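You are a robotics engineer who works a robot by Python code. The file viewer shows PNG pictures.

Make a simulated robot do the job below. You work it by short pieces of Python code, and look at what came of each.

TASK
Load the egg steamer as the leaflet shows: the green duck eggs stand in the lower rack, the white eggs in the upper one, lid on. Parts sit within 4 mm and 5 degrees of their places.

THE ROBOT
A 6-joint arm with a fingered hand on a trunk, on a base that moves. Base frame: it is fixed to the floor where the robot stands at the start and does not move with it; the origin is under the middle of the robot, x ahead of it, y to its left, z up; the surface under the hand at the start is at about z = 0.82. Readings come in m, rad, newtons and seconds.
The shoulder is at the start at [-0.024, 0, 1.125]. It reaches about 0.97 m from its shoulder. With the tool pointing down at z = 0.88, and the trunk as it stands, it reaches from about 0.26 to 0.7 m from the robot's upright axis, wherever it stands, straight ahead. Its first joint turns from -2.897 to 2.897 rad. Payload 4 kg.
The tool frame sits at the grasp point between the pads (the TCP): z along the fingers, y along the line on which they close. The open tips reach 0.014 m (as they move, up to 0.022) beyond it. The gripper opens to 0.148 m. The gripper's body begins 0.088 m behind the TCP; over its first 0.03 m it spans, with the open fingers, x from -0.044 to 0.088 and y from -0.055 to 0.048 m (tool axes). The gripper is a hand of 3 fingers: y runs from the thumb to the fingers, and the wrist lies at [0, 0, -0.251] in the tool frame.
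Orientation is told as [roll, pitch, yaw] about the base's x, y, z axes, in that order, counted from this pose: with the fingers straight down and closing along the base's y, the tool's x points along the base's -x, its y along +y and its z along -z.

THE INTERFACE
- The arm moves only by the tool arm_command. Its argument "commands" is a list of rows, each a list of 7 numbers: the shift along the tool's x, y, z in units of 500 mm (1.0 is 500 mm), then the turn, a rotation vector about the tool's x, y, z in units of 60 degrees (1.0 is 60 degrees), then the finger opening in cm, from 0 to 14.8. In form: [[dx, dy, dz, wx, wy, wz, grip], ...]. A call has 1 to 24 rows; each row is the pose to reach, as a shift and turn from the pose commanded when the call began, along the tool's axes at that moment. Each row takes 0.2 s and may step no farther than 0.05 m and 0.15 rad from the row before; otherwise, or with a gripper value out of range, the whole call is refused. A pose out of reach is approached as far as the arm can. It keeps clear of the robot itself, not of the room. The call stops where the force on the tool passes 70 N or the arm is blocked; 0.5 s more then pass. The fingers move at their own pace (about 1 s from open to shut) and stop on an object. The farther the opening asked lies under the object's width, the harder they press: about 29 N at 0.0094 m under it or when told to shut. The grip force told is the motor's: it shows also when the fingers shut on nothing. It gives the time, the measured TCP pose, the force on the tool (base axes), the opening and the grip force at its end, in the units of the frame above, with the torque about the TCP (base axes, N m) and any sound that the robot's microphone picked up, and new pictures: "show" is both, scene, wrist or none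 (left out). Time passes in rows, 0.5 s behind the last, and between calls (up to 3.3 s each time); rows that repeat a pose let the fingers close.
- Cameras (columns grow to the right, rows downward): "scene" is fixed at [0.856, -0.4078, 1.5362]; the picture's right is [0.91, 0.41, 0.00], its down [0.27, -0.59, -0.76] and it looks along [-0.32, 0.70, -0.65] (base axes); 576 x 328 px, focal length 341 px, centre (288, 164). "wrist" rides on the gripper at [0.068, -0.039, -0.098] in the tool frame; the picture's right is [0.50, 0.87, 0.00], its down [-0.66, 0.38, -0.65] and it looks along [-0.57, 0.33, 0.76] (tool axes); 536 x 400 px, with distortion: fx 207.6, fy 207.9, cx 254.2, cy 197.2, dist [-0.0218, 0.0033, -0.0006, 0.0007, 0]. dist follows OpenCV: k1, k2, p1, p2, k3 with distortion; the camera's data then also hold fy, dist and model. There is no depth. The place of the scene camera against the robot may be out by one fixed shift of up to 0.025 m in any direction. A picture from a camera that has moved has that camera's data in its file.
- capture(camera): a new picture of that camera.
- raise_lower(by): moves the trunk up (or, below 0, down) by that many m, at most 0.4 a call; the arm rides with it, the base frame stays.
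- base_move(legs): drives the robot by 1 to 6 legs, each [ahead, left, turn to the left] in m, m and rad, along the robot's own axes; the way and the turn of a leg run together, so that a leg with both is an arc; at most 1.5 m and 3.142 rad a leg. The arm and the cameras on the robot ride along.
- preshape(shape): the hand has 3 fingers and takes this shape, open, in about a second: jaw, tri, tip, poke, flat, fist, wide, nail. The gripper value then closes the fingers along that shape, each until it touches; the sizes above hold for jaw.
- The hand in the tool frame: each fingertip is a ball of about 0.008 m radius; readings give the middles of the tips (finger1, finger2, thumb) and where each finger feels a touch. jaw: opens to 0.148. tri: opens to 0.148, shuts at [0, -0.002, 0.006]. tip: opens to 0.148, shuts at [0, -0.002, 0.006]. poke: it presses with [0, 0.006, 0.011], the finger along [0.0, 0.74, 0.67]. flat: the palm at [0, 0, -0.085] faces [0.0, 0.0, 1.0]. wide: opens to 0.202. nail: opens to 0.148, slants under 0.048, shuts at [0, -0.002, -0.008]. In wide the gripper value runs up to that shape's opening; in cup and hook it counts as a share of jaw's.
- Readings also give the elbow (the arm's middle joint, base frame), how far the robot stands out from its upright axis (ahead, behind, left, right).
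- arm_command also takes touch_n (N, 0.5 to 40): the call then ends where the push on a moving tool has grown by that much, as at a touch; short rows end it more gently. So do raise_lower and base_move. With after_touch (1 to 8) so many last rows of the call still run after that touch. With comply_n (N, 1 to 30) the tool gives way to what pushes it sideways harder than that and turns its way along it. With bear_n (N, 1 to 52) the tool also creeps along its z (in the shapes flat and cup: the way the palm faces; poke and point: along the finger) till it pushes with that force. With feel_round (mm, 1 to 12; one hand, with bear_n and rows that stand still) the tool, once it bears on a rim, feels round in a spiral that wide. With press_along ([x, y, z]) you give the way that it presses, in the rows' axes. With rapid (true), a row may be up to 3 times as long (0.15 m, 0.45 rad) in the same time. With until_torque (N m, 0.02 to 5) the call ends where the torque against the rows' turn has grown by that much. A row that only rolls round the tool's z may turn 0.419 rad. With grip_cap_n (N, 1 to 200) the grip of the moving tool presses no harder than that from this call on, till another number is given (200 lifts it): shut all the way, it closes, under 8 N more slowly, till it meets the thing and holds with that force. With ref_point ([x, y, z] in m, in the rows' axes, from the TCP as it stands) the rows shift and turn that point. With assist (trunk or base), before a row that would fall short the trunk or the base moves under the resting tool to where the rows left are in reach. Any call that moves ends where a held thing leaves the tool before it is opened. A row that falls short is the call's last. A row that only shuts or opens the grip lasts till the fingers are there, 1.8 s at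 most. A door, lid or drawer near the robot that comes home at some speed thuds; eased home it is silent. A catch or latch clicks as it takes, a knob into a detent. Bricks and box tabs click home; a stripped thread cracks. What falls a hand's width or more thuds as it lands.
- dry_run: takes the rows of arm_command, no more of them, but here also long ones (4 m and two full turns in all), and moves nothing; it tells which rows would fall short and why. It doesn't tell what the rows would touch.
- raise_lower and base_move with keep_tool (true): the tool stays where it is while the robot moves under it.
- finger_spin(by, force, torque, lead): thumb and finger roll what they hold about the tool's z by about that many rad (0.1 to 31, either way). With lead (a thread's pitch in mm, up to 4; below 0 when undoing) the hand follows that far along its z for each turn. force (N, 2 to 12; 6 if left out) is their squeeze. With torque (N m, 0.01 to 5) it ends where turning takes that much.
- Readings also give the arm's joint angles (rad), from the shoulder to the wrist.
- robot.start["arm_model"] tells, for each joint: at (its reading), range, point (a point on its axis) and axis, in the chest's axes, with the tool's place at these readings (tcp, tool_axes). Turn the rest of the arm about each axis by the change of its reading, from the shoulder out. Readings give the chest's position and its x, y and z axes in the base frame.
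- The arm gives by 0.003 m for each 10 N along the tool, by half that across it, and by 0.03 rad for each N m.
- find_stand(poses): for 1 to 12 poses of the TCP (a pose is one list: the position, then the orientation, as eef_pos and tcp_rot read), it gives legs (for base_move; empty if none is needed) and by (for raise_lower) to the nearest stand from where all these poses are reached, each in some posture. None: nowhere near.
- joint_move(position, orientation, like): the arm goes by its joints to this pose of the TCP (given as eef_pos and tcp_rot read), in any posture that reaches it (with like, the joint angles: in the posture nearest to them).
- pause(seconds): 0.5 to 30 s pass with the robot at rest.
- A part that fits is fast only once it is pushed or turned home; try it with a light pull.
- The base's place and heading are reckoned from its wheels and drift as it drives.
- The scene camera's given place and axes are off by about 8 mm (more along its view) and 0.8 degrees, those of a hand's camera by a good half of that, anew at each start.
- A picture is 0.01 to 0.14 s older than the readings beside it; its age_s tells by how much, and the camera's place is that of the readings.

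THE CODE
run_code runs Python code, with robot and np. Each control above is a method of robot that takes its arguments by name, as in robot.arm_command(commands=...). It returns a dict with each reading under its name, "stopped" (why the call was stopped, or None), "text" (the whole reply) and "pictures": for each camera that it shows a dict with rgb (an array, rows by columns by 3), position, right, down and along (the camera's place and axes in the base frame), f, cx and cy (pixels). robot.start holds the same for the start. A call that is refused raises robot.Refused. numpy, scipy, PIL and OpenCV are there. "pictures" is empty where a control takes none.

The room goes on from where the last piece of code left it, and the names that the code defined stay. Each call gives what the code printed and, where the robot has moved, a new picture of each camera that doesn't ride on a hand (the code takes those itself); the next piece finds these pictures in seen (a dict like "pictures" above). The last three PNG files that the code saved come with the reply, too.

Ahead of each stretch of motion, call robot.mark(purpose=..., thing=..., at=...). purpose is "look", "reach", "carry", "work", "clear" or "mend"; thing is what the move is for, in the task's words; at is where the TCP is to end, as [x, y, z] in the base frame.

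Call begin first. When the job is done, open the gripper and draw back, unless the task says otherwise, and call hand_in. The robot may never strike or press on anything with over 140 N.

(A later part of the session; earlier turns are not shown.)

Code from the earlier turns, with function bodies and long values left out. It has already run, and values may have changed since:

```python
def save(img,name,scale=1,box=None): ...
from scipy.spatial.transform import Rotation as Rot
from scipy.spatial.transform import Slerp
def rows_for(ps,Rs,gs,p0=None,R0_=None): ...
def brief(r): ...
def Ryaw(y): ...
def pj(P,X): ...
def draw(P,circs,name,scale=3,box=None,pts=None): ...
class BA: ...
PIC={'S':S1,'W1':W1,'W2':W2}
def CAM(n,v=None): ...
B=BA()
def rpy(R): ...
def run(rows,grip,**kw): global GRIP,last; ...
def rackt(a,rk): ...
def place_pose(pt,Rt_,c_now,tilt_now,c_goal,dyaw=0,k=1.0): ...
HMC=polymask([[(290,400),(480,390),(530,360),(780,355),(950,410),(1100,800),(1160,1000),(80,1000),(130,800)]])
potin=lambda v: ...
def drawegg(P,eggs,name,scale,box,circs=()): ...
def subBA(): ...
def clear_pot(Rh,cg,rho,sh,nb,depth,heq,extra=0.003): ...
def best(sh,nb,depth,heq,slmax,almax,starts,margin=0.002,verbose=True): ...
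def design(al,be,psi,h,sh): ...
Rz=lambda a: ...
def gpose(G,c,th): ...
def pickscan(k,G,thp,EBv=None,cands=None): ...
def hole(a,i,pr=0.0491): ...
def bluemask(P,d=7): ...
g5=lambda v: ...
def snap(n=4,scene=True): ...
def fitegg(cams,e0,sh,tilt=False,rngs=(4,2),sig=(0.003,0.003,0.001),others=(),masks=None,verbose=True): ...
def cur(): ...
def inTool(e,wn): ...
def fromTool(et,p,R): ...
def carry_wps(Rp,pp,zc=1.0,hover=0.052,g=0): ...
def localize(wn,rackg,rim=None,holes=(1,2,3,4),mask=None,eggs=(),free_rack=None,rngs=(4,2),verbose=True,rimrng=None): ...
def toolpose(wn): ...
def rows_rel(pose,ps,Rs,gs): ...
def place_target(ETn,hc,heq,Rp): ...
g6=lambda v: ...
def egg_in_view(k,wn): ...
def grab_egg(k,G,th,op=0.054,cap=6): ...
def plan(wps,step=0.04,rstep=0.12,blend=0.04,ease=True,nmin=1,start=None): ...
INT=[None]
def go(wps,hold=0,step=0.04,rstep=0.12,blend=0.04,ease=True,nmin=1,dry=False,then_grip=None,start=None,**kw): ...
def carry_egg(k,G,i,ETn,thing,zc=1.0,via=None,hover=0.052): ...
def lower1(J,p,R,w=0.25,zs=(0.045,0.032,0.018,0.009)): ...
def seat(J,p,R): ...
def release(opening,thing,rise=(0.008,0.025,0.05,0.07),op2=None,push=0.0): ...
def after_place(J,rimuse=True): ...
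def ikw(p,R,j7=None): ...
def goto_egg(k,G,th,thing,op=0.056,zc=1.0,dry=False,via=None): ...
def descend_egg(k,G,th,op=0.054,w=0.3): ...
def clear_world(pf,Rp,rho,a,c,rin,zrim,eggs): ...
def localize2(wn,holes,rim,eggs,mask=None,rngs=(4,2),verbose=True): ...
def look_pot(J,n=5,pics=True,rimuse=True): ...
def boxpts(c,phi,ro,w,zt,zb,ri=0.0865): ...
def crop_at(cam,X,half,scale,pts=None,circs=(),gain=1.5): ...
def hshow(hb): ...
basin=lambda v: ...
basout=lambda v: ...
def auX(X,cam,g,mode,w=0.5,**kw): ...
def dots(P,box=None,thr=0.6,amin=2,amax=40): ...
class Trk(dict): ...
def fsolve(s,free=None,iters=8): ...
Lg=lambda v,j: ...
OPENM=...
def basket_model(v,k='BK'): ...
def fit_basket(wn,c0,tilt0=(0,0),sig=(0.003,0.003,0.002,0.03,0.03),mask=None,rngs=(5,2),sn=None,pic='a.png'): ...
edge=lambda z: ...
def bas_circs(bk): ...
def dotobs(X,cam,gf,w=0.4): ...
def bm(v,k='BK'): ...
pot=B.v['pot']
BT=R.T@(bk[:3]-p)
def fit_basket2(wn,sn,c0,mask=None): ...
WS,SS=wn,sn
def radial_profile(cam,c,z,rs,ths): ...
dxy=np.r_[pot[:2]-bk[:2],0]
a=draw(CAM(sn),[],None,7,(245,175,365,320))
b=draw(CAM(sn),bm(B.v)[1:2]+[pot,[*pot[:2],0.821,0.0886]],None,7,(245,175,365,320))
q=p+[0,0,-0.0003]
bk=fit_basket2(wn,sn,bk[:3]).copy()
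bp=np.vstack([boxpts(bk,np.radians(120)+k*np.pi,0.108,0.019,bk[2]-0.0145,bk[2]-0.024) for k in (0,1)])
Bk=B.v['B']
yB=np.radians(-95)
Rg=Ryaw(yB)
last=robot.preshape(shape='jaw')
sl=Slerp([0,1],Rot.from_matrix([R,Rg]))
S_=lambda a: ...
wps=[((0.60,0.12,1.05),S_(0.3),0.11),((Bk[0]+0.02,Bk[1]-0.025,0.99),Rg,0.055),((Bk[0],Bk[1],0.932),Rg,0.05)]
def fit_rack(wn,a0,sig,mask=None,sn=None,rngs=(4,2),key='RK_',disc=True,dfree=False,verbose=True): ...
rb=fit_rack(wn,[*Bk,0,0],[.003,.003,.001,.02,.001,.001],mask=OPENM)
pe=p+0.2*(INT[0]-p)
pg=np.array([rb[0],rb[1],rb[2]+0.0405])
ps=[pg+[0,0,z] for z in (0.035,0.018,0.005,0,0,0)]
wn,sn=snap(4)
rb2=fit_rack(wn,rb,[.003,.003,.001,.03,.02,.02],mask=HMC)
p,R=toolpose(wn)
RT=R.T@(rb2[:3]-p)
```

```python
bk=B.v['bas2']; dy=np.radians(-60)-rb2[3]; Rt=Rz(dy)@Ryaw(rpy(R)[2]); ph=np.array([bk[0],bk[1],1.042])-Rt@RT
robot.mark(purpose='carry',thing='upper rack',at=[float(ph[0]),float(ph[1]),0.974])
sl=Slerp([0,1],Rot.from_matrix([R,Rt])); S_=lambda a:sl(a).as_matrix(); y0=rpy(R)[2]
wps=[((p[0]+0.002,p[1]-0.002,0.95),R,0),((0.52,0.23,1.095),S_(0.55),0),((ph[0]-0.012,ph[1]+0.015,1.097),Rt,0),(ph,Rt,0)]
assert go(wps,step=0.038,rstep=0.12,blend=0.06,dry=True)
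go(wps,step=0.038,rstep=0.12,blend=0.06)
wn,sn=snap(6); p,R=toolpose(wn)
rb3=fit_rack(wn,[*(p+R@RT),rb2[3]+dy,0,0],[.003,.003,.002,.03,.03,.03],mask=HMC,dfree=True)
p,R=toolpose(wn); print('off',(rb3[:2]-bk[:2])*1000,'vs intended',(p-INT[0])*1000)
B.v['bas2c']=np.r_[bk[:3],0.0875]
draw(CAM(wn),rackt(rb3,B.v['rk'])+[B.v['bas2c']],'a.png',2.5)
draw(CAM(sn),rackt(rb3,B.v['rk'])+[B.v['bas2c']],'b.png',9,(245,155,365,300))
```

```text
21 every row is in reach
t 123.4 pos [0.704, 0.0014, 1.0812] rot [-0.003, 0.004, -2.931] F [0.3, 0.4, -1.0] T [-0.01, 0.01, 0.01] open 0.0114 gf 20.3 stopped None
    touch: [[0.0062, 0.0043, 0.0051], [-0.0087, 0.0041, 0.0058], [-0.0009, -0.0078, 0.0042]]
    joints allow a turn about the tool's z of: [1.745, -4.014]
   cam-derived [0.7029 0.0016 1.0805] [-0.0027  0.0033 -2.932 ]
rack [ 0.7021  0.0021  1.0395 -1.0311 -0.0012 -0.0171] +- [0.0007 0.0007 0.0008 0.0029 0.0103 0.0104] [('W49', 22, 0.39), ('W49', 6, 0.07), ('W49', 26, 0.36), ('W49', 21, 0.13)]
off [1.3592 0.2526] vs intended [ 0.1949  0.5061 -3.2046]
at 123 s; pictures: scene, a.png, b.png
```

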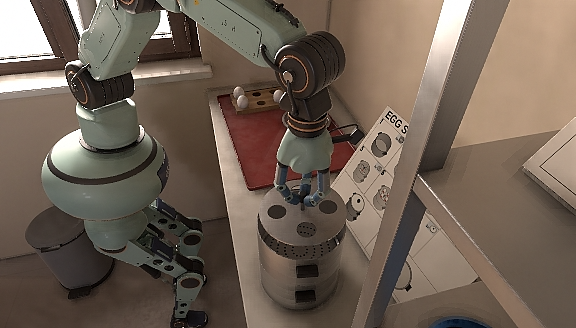

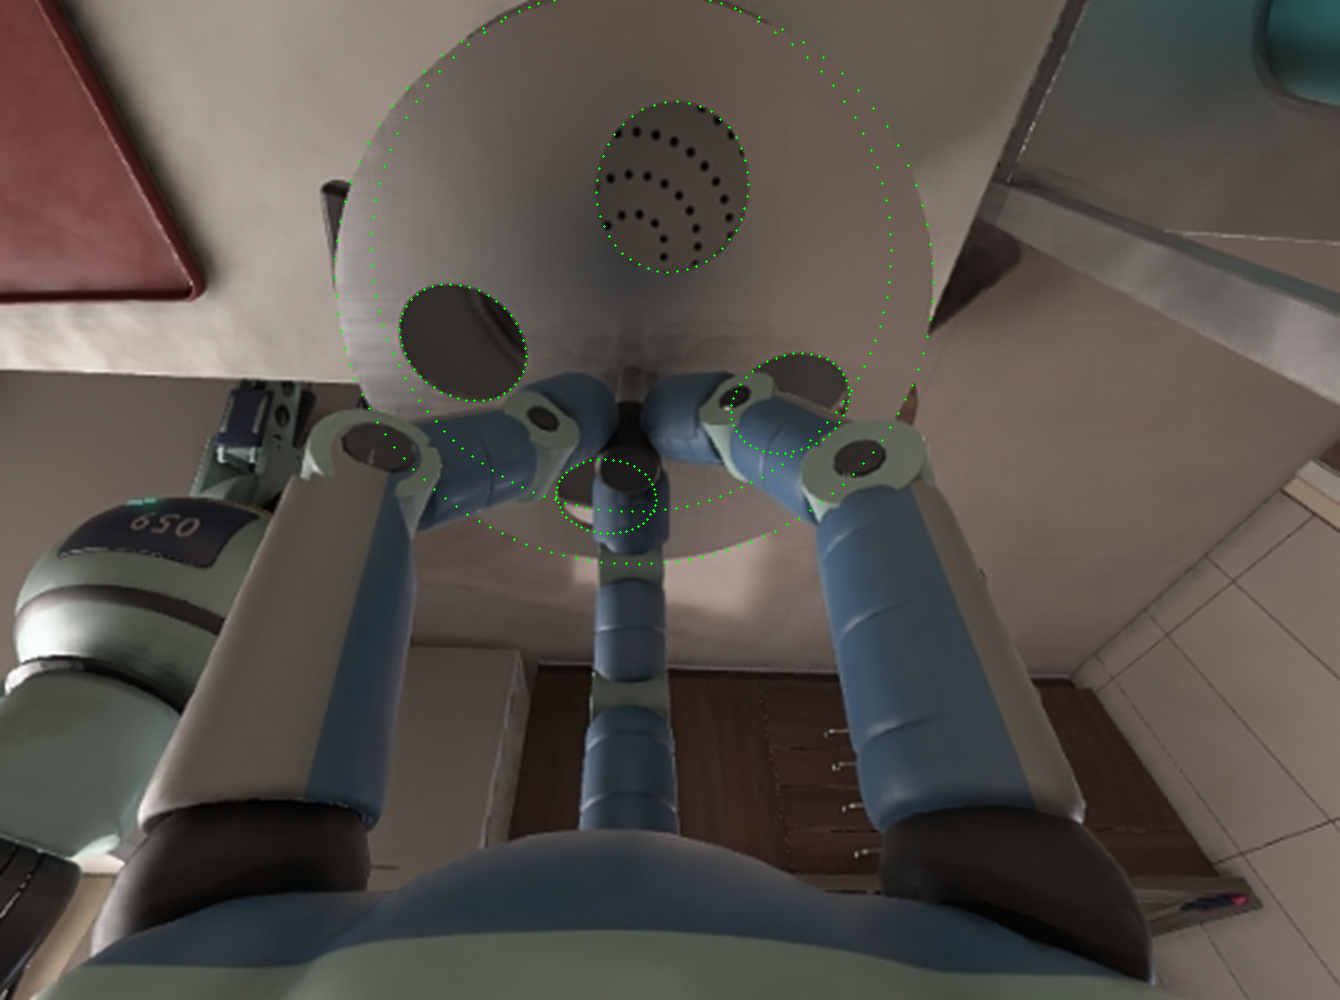

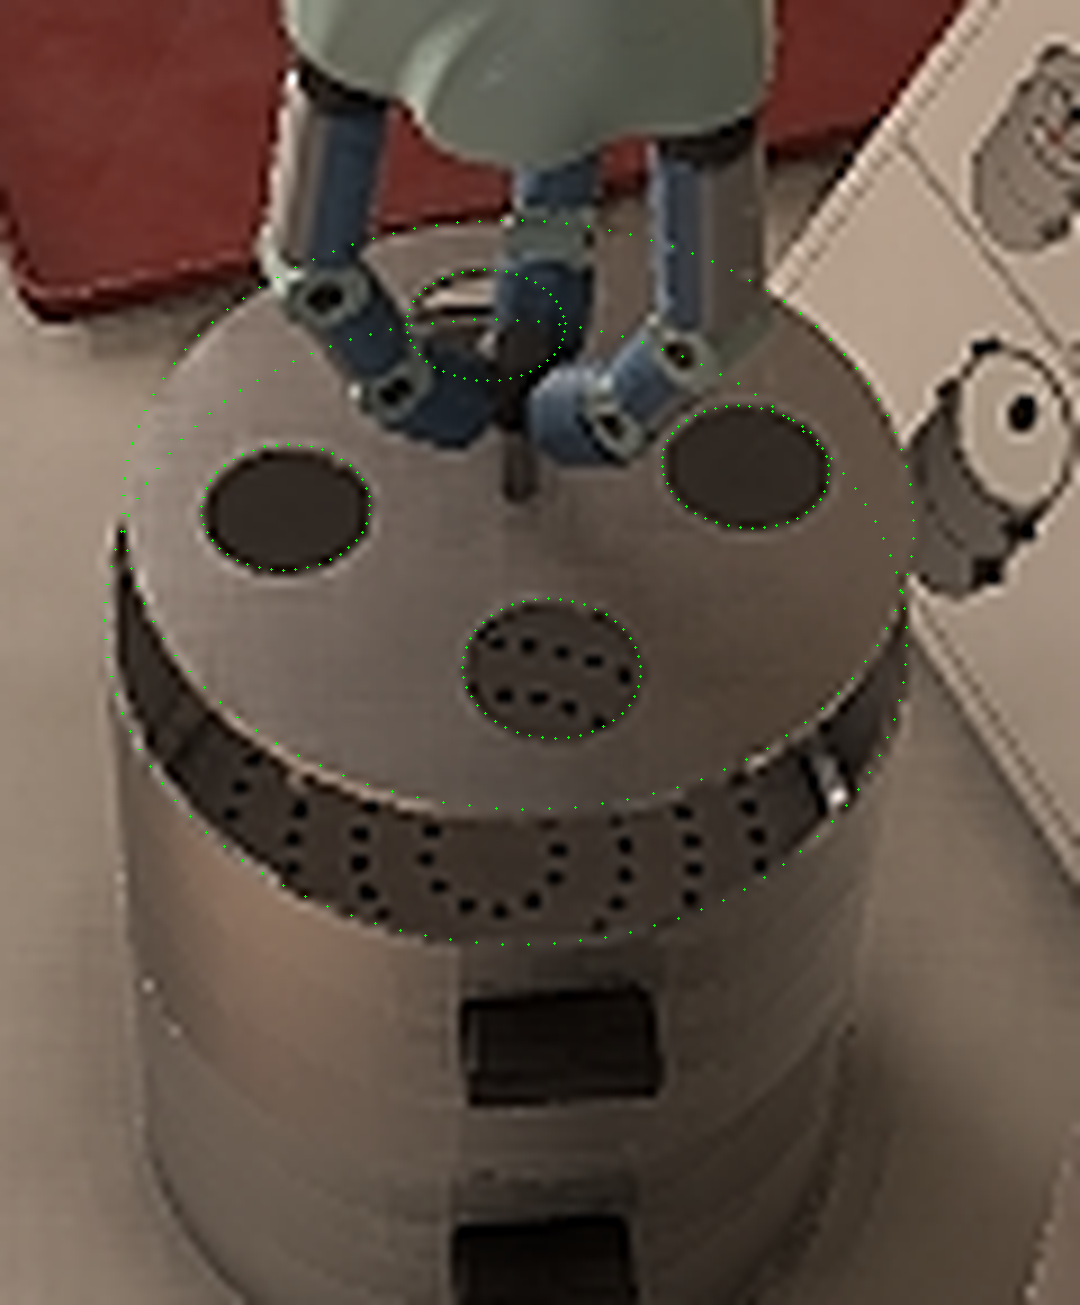

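```python
import inspect
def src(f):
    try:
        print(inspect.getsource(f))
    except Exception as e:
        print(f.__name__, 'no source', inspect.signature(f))
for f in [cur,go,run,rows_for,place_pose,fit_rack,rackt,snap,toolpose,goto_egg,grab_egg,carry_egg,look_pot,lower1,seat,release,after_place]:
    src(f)
print(rb3, RT, bk)
print(cur())
```

```text
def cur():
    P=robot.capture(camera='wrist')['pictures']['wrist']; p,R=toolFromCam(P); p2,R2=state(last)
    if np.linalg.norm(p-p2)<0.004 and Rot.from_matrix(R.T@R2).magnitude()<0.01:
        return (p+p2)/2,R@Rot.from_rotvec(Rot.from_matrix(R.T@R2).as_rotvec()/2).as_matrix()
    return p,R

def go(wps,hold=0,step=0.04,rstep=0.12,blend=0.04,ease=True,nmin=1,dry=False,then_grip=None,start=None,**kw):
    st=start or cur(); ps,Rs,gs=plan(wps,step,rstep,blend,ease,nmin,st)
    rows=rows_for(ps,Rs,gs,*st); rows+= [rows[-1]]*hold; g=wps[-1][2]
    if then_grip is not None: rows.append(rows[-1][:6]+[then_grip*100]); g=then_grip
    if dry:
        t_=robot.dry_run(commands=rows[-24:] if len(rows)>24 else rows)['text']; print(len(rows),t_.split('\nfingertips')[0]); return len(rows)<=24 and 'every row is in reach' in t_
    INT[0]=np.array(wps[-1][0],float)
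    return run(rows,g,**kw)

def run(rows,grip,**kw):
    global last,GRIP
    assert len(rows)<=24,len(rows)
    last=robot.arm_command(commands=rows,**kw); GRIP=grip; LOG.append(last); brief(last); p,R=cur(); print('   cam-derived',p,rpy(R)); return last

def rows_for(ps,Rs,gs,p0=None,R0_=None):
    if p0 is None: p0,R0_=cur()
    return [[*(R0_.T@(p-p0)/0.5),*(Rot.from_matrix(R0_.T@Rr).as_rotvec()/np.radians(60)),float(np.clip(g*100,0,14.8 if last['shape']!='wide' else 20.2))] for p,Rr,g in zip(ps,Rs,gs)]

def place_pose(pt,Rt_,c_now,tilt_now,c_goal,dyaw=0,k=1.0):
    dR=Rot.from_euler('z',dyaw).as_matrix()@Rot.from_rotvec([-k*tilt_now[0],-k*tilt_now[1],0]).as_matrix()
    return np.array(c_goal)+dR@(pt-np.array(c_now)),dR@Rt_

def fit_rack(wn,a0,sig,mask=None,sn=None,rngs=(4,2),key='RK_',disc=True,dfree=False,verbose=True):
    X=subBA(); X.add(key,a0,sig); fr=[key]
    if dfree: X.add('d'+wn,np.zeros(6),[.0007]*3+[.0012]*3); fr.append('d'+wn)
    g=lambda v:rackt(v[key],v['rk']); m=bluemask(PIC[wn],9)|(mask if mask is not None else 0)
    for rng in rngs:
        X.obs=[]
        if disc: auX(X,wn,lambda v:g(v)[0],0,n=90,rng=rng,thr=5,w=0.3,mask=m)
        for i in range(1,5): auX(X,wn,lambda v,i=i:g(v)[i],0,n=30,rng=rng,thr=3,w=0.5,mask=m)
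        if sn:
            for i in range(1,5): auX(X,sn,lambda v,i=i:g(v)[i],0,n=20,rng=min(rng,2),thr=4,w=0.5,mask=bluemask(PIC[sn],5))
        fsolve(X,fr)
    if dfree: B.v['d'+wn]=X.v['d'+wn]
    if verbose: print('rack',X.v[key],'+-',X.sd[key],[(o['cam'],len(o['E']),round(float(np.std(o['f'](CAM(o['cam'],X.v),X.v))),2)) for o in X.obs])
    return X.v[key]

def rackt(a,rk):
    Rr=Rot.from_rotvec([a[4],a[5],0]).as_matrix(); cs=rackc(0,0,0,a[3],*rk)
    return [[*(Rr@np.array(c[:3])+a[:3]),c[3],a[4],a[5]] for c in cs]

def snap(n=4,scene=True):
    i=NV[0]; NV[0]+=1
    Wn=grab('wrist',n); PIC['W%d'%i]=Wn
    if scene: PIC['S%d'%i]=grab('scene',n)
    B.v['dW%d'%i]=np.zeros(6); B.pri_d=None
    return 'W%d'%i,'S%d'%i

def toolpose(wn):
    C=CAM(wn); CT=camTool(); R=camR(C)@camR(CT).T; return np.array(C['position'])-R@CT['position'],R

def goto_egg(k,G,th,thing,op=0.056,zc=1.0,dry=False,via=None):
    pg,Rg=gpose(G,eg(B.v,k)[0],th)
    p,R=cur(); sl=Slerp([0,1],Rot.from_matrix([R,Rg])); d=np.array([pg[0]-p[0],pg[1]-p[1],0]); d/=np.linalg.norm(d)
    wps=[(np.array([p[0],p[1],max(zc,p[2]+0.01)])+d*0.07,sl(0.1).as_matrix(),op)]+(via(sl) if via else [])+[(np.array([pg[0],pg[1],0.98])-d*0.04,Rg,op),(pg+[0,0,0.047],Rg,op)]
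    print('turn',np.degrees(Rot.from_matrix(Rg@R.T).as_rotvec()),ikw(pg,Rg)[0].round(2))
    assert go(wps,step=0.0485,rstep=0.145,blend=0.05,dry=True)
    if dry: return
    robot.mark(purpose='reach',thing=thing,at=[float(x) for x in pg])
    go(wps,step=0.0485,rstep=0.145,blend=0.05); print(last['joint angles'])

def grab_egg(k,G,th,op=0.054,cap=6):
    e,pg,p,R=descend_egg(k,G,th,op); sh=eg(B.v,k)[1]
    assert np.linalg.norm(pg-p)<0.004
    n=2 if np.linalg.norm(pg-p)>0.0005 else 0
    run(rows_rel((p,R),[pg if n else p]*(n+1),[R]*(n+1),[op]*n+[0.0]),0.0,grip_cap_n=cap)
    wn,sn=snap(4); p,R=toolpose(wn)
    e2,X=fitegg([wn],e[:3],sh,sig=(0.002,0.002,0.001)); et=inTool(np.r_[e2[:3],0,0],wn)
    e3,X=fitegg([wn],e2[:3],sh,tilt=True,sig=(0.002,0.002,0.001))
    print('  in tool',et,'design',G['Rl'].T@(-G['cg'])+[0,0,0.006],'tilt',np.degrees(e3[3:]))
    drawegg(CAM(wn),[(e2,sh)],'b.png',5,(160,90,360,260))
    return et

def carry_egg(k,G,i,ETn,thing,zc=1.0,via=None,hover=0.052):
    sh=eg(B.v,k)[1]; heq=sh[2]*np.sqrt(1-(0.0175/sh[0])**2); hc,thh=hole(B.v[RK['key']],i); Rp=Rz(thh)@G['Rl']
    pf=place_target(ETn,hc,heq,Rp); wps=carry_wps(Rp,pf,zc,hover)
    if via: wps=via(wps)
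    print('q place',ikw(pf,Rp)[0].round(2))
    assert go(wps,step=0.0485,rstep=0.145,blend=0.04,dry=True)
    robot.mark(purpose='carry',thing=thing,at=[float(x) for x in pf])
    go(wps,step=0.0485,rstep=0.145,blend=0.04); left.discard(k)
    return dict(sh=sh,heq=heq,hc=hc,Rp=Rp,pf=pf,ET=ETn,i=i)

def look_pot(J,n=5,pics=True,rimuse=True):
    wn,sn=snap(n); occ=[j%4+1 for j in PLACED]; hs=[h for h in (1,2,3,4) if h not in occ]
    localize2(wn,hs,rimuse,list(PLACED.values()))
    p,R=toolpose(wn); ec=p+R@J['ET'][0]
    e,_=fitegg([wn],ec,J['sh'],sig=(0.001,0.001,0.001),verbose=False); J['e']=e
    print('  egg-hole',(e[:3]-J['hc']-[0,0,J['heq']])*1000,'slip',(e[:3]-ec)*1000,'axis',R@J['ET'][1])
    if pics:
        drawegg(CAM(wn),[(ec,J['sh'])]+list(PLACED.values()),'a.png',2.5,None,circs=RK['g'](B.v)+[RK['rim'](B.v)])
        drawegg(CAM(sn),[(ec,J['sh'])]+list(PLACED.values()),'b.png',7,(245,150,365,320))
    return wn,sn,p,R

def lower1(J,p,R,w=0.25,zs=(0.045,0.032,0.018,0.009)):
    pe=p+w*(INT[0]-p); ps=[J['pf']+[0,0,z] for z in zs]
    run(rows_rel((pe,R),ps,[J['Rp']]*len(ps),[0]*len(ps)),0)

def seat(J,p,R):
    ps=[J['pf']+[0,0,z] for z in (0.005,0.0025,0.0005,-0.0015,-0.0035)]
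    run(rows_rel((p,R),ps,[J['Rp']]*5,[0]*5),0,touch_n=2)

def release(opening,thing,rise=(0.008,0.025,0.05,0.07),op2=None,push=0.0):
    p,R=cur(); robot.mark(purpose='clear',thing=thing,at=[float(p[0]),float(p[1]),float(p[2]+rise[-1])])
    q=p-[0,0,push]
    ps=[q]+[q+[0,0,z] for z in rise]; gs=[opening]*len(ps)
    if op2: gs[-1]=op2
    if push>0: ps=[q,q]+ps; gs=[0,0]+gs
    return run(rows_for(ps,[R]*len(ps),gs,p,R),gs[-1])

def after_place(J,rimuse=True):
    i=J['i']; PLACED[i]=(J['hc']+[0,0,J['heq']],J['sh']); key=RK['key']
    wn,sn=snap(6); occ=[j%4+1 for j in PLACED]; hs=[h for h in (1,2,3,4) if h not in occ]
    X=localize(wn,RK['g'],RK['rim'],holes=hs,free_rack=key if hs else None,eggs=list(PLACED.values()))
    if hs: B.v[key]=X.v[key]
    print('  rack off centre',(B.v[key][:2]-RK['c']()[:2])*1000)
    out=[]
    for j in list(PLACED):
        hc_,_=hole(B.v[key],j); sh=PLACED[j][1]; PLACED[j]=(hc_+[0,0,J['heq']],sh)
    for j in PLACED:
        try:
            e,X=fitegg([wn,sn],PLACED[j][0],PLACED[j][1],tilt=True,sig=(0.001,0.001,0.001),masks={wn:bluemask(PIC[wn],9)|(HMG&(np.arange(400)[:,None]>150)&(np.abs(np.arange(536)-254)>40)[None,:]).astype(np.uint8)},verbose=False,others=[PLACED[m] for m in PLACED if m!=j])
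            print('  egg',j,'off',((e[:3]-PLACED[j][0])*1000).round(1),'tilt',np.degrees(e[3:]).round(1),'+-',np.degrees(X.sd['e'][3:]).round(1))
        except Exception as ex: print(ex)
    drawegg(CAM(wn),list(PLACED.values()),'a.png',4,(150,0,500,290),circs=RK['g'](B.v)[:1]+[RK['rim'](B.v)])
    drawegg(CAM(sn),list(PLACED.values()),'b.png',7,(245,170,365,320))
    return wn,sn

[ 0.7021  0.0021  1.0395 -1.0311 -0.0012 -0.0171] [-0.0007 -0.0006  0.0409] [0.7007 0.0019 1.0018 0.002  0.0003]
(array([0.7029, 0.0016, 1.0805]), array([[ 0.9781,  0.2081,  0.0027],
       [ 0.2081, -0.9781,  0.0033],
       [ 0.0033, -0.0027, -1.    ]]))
at 123 s; pictures: none, as the robot has not moved
```

```python
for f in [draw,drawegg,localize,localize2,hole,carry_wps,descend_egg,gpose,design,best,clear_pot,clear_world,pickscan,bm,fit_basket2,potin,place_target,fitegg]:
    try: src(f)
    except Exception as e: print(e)
draw(CAM('W49'),rackt(rb3,B.v['rk'])+[[*B.v['bas2'][:3],0.0862,*B.v['bas2'][3:5]]],'a.png',2.5)
draw(CAM('S49'),rackt(rb3,B.v['rk'])+[[*B.v['bas2'][:3],0.0888,*B.v['bas2'][3:5]]],'b.png',2.5)
```

```text
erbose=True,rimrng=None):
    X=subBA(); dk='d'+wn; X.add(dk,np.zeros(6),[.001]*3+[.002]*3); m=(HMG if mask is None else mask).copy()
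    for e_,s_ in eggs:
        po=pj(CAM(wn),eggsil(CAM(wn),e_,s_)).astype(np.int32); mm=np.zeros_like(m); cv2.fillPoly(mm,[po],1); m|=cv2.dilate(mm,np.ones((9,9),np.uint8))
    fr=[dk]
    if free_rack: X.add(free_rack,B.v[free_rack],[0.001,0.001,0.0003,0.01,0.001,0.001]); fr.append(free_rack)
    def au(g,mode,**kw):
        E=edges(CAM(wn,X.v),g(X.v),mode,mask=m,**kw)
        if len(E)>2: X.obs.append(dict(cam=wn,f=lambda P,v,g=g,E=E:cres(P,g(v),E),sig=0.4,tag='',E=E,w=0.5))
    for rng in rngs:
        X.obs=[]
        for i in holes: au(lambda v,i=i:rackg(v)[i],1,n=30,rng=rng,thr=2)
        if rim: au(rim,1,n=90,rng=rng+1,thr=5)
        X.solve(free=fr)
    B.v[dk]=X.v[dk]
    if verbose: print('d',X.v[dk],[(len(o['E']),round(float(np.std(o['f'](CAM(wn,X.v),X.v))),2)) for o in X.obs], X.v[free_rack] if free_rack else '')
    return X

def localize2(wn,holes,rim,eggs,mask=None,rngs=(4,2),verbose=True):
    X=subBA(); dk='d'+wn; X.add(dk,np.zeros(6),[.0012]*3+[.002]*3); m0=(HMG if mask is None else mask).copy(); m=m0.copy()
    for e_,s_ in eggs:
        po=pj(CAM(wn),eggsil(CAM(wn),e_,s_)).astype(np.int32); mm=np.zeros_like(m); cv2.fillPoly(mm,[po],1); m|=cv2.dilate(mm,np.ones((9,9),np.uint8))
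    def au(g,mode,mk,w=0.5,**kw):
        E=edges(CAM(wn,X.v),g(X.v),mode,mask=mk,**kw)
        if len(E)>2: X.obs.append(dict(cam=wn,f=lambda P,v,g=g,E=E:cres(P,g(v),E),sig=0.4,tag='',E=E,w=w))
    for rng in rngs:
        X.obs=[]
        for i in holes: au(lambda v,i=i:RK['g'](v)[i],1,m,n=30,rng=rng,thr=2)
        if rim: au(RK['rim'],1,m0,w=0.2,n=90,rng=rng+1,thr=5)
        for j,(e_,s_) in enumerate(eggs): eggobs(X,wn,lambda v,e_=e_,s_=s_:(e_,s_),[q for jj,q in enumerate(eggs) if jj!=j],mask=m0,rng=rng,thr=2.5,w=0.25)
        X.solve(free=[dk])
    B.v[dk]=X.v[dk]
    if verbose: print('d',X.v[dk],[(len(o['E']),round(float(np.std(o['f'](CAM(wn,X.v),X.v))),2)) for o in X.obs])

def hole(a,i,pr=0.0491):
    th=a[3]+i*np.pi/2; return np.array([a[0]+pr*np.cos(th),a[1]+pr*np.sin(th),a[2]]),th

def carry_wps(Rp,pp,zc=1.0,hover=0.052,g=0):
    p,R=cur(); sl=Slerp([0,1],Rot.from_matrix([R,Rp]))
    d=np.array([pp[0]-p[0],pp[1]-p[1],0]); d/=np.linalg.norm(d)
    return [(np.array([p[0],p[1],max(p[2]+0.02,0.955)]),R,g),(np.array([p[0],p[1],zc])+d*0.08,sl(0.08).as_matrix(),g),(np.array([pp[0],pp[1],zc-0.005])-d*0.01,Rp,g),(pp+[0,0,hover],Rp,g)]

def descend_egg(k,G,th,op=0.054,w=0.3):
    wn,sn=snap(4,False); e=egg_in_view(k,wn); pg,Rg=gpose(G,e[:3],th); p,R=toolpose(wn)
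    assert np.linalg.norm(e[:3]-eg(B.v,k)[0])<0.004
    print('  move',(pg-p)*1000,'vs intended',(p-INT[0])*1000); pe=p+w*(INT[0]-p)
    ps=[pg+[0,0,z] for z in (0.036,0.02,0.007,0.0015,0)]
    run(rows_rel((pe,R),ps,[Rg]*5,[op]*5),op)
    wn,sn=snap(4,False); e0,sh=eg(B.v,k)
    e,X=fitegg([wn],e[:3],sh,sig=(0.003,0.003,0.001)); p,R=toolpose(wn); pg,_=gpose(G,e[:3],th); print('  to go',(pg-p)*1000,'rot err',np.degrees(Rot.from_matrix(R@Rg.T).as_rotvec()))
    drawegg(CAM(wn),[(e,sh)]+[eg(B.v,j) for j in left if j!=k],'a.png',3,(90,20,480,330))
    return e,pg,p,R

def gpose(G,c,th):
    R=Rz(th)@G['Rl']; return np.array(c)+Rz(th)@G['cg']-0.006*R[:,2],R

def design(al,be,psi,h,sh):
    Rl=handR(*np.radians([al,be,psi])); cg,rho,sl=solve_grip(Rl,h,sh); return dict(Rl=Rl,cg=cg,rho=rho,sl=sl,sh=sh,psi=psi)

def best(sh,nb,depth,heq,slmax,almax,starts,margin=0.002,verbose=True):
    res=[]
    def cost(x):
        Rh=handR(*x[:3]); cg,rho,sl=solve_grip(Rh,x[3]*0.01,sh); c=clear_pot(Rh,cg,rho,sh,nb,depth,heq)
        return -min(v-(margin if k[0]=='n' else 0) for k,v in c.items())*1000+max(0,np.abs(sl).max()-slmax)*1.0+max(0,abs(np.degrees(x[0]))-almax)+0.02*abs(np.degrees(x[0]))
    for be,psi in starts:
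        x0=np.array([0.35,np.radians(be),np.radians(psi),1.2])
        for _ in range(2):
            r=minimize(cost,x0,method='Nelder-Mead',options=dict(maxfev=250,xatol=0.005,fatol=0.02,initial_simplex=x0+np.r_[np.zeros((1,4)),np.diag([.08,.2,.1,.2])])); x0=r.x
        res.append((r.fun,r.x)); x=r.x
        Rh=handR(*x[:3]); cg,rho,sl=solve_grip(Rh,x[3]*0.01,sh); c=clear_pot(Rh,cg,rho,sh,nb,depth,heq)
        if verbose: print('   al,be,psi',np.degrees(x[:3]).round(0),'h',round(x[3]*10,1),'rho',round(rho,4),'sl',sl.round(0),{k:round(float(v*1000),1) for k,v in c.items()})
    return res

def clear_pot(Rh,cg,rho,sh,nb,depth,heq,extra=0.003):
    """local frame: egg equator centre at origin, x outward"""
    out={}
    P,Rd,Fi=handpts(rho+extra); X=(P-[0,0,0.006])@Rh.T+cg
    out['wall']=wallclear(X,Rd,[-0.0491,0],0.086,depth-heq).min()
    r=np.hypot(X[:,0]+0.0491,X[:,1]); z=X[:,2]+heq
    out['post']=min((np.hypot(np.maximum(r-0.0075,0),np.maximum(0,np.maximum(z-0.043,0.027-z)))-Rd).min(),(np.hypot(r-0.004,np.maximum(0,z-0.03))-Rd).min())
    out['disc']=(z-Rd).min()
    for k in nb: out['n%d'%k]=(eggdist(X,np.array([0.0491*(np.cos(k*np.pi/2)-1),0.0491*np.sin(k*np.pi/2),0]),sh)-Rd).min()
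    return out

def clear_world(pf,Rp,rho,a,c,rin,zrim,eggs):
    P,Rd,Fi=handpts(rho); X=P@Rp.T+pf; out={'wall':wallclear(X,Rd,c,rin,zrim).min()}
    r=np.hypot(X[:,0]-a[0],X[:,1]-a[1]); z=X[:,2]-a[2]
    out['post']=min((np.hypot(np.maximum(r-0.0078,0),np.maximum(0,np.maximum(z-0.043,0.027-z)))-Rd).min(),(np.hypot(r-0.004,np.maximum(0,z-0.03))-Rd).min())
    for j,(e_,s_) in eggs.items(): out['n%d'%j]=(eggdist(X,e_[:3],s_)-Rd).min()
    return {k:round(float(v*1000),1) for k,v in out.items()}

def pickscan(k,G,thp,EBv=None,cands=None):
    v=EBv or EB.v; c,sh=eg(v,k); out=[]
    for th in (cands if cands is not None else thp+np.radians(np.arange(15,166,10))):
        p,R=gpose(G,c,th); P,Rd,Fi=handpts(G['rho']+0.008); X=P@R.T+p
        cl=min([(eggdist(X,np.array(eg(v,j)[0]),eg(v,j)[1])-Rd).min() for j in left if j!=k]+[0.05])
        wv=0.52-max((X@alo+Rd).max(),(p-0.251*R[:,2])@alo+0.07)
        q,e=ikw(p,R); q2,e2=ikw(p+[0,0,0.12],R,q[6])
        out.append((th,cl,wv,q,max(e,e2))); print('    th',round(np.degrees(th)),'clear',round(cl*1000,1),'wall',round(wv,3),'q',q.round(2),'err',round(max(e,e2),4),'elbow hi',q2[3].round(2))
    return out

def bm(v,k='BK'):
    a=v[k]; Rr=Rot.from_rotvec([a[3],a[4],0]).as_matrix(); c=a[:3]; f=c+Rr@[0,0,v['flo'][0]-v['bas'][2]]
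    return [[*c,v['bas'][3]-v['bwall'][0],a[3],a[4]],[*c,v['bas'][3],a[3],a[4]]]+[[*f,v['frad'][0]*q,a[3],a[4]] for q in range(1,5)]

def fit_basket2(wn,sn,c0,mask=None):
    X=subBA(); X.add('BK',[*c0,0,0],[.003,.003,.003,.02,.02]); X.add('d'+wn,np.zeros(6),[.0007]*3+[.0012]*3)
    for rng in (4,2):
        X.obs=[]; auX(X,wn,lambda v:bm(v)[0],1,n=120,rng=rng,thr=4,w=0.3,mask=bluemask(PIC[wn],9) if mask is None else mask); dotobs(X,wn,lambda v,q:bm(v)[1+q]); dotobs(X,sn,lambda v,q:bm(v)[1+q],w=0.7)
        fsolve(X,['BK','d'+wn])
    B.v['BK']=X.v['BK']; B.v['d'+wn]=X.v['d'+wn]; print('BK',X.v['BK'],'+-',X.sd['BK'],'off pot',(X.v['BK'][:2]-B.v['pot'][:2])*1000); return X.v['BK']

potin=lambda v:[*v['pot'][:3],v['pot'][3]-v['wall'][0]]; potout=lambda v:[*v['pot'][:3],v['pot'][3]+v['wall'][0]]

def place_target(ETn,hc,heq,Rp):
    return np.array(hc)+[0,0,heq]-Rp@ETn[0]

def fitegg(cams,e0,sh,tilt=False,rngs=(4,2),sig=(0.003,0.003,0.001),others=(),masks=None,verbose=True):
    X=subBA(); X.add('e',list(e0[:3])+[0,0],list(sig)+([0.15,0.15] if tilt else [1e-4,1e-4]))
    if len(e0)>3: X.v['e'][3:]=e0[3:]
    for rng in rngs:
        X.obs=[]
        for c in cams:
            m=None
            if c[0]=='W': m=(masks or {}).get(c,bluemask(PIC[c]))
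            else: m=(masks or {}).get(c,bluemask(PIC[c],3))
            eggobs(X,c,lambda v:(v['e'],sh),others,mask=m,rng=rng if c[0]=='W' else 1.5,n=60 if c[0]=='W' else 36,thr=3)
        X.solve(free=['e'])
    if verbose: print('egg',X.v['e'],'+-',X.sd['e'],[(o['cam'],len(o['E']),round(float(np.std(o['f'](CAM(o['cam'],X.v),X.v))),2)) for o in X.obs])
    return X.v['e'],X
at 123 s; pictures: a.png, b.png
```

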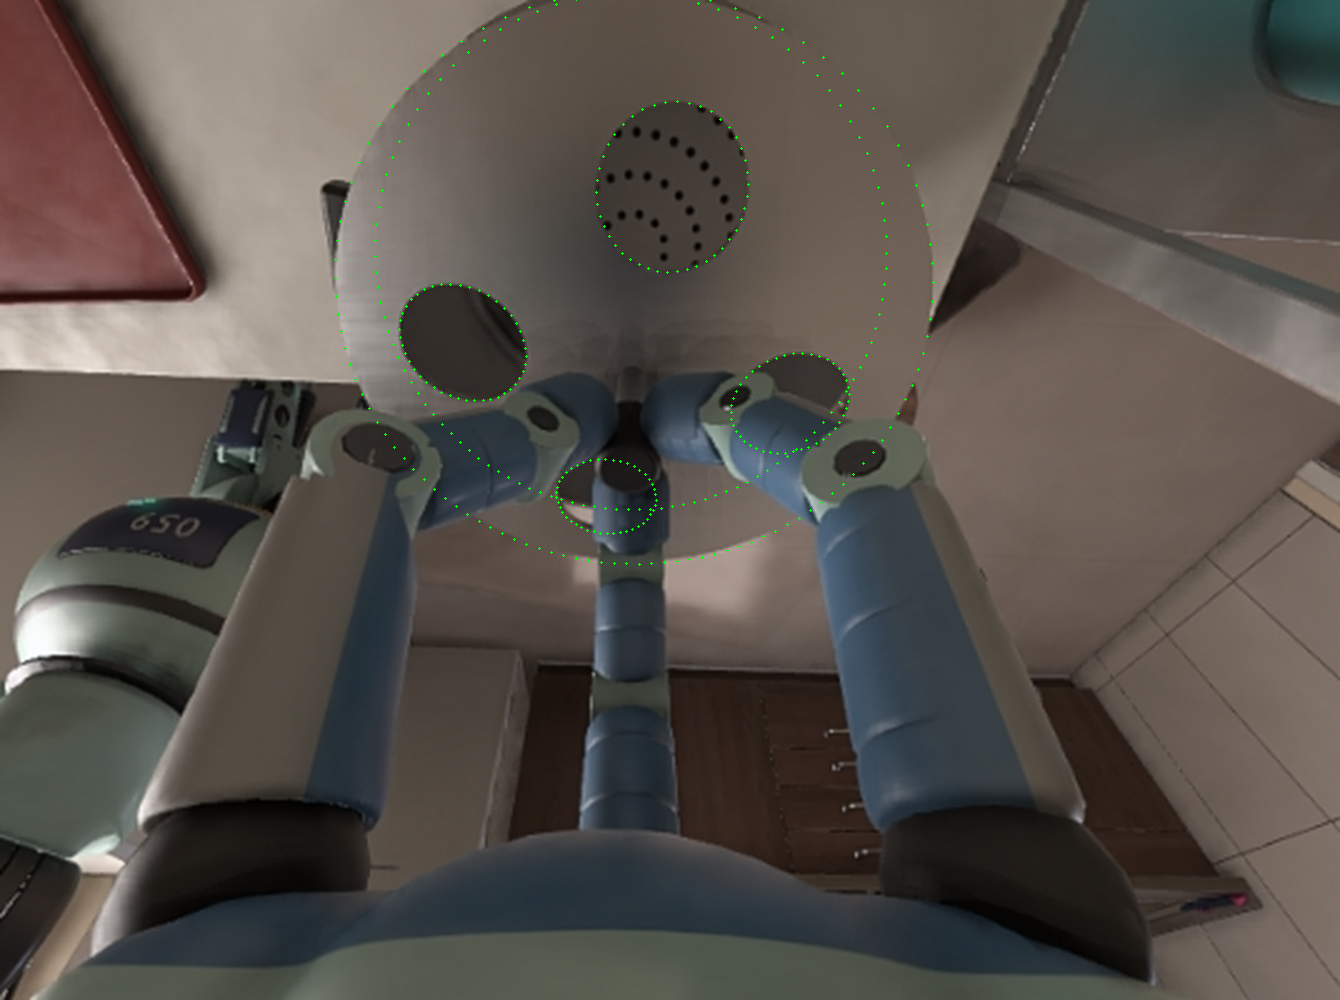

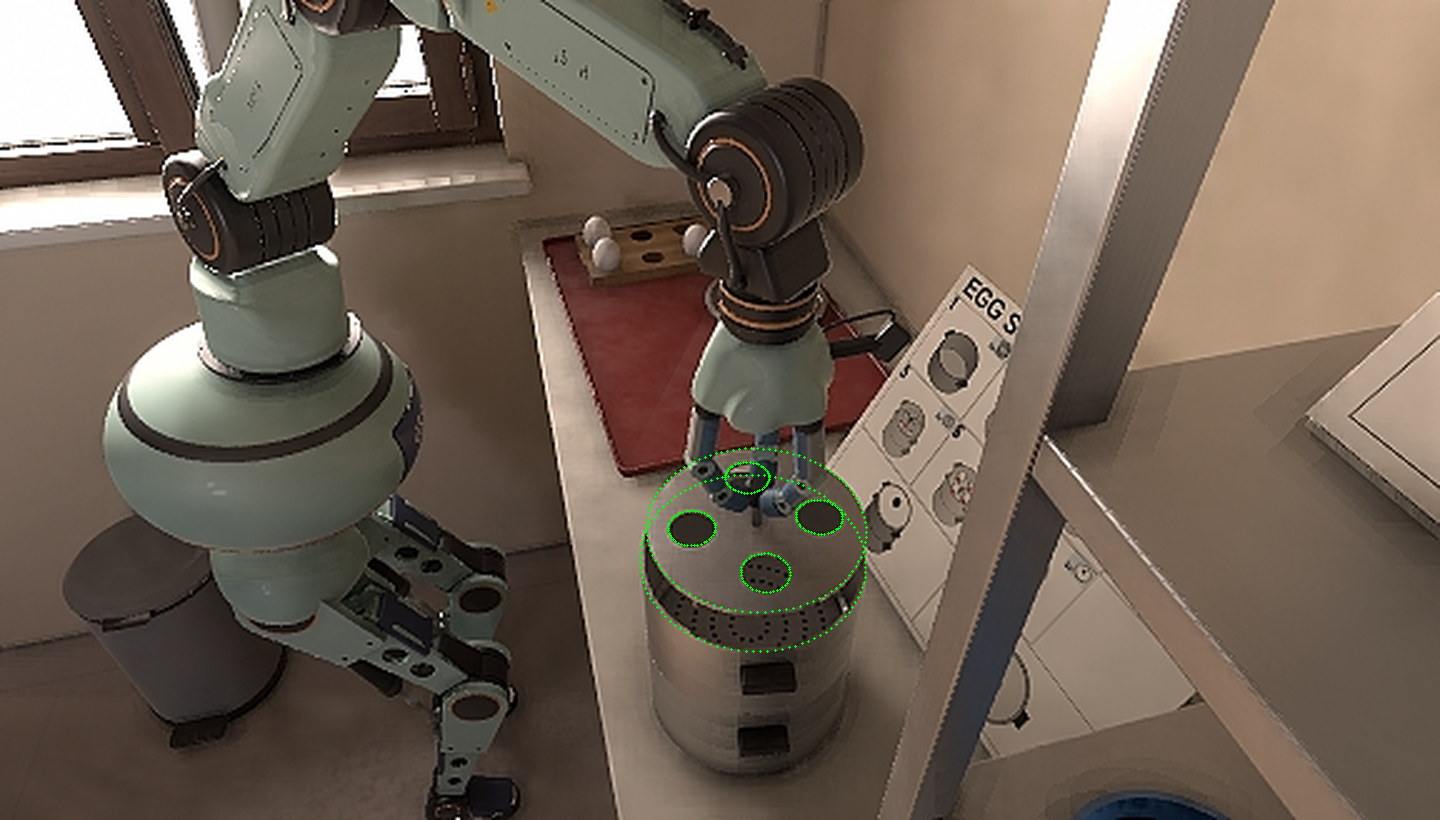

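```python
p,R=toolpose('W49')
pa,Ra=place_pose(p,R,rb3[:3],rb3[4:6],[bk[0],bk[1],1.025],dyaw=np.radians(-60)-rb3[3],k=0.7)
pb=pa+[0,0,0.945-1.025]
print(pa,pb,rpy(Ra))
robot.mark(purpose='carry',thing='upper rack',at=[float(pb[0]),float(pb[1]),float(pb[2]-0.012)])
go([(pa,Ra,0),(pb,Ra,0)],step=0.012,blend=0.002,touch_n=3,start=(p,R))
wn,sn=snap(5); p,R=toolpose(wn)
a0=np.r_[p+R@RT,np.radians(-60),0,0]
rb4=fit_rack(wn,a0,[.002,.002,.002,.03,.02,.02],mask=HMC,sn=sn)
print((rb4[:2]-bk[:2])*1000,np.degrees(rb4[3]))
draw(CAM(wn),rackt(rb4,B.v['rk'])+[[*B.v['bas2'][:3],0.0862,*B.v['bas2'][3:5]]],'a.png',2.5)
draw(CAM(sn),rackt(rb4,B.v['rk'])+[[*B.v['bas2'][:3],0.0888,*B.v['bas2'][3:5]]],'b.png',7,(245,150,365,320))
```

```text
[0.7009 0.0016 1.0651] [0.7009 0.0016 0.9851] [-0.0058 -0.009  -2.9492]
t 127.8 pos [0.7015, 0.0021, 0.9873] rot [-0.008, -0.007, -2.949] F [1.2, 0.4, 0.2] T [0.02, -0.01, 0.02] open 0.011 gf 20.0 stopped None
    touch: [[0.0065, 0.0041, 0.0043], [-0.0083, 0.0044, 0.0057], [-0.0007, -0.0078, 0.0052]]
    joints allow a turn about the tool's z of: [1.745, -4.014]
   cam-derived [0.7013 0.0015 0.9866] [-0.0073 -0.0067 -2.9496]
rack [ 0.7012  0.0011  0.9453 -1.0513 -0.0018 -0.0243] +- [0.0001 0.0001 0.0003 0.0027 0.0083 0.0086] [('W50', 11, 0.52), ('W50', 5, 0.07), ('W50', 30, 0.28), ('W50', 21, 0.59), ('S50', 16, 0.88), ('S50', 17, 0.68), ('S50', 8, 0.74), ('S50', 19, 0.74)]
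[ 0.4348 -0.7424] -60.2349528258979
at 128 s; pictures: scene, a.png, b.png
```

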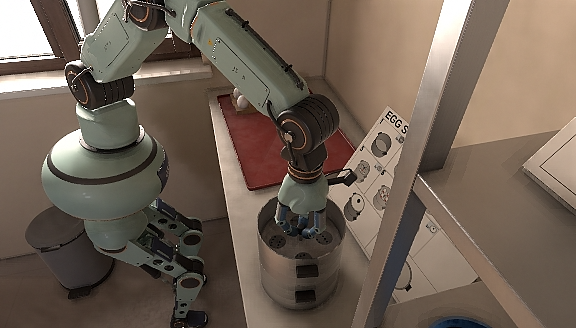

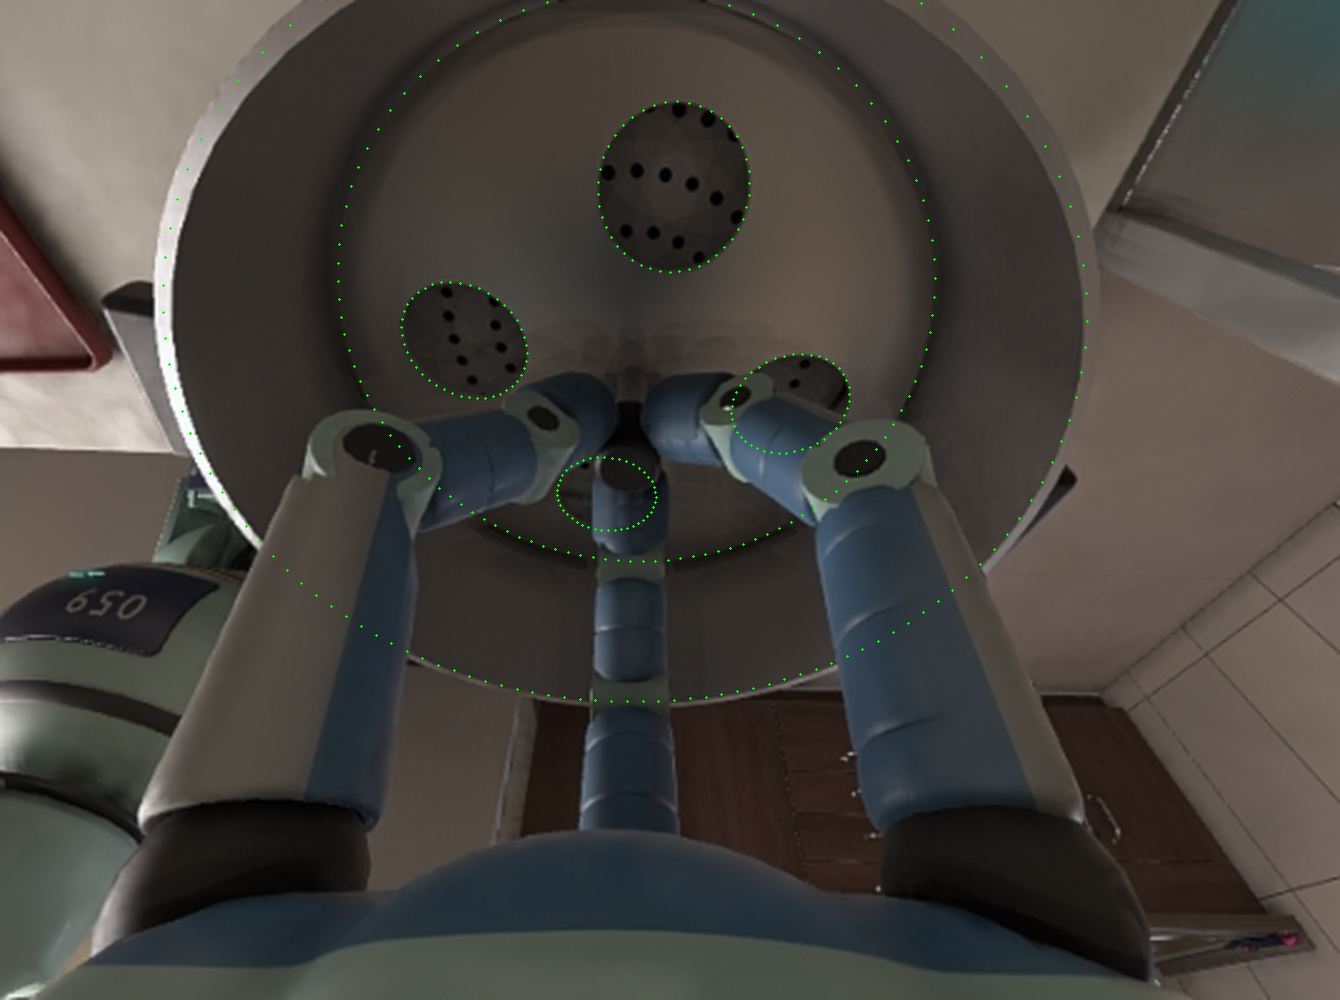

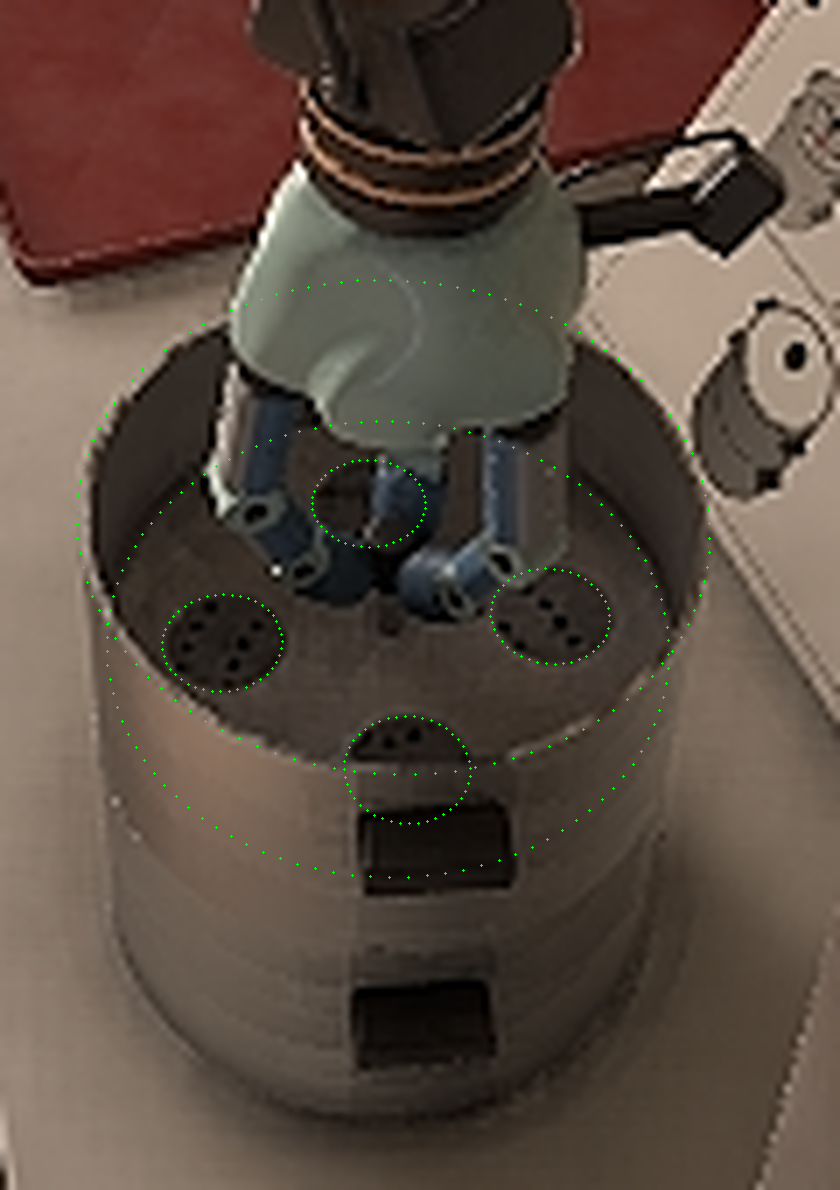

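```python
basin=lambda v:[*v['bas2'][:3],v['bas'][3]-v['bwall'][0],v['bas2'][3],v['bas2'][4]]
print(basin(B.v))
def rimloc(wn,mask,rim=basin,sig=(.0012,.002)):
    X=subBA(); X.add('d'+wn,np.zeros(6),[sig[0]]*3+[sig[1]]*3)
    for rng in (5,2):
        X.obs=[]; auX(X,wn,rim,1,n=160,rng=rng,thr=5,w=0.3,mask=mask); fsolve(X,['d'+wn])
    B.v['d'+wn]=X.v['d'+wn]; print('d',X.v['d'+wn],[(len(o['E']),round(float(np.std(o['f'](CAM(wn,X.v),X.v))),2)) for o in X.obs])
rimloc(wn,HMC|bluemask(PIC[wn],9))
p,R=toolpose(wn)
rb4=fit_rack(wn,np.r_[p+R@RT,np.radians(-60),0,-0.008],[.002,.002,.002,.03,.01,.01],mask=HMC)
print(p,(rb4[:2]-bk[:2])*1000,np.degrees(rb4[3]),(p+R@RT))
draw(CAM(wn),rackt(rb4,B.v['rk'])+[basin(B.v)],'a.png',2.5)
```

```text
[np.float64(0.7007458122986829), np.float64(0.001859908669465671), np.float64(1.0017987499698222), np.float64(0.08604891605644498), np.float64(0.0020333735155294574), np.float64(0.00025223833210668927)]
d [-0.0002 -0.0011 -0.0009  0.0004 -0.0008 -0.0006] [(63, 0.23)]
rack [ 0.7019  0.0023  0.9452 -1.0533 -0.0044 -0.0103] +- [0.0001 0.0001 0.0004 0.0027 0.007  0.0075] [('W50', 13, 0.22), ('W50', 5, 0.08), ('W50', 30, 0.31), ('W50', 21, 0.68)]
[0.702  0.0021 0.9859] [1.198  0.4507] -60.347496889908484 [0.7009 0.0029 0.9451]
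at 128 s; pictures: a.png
```

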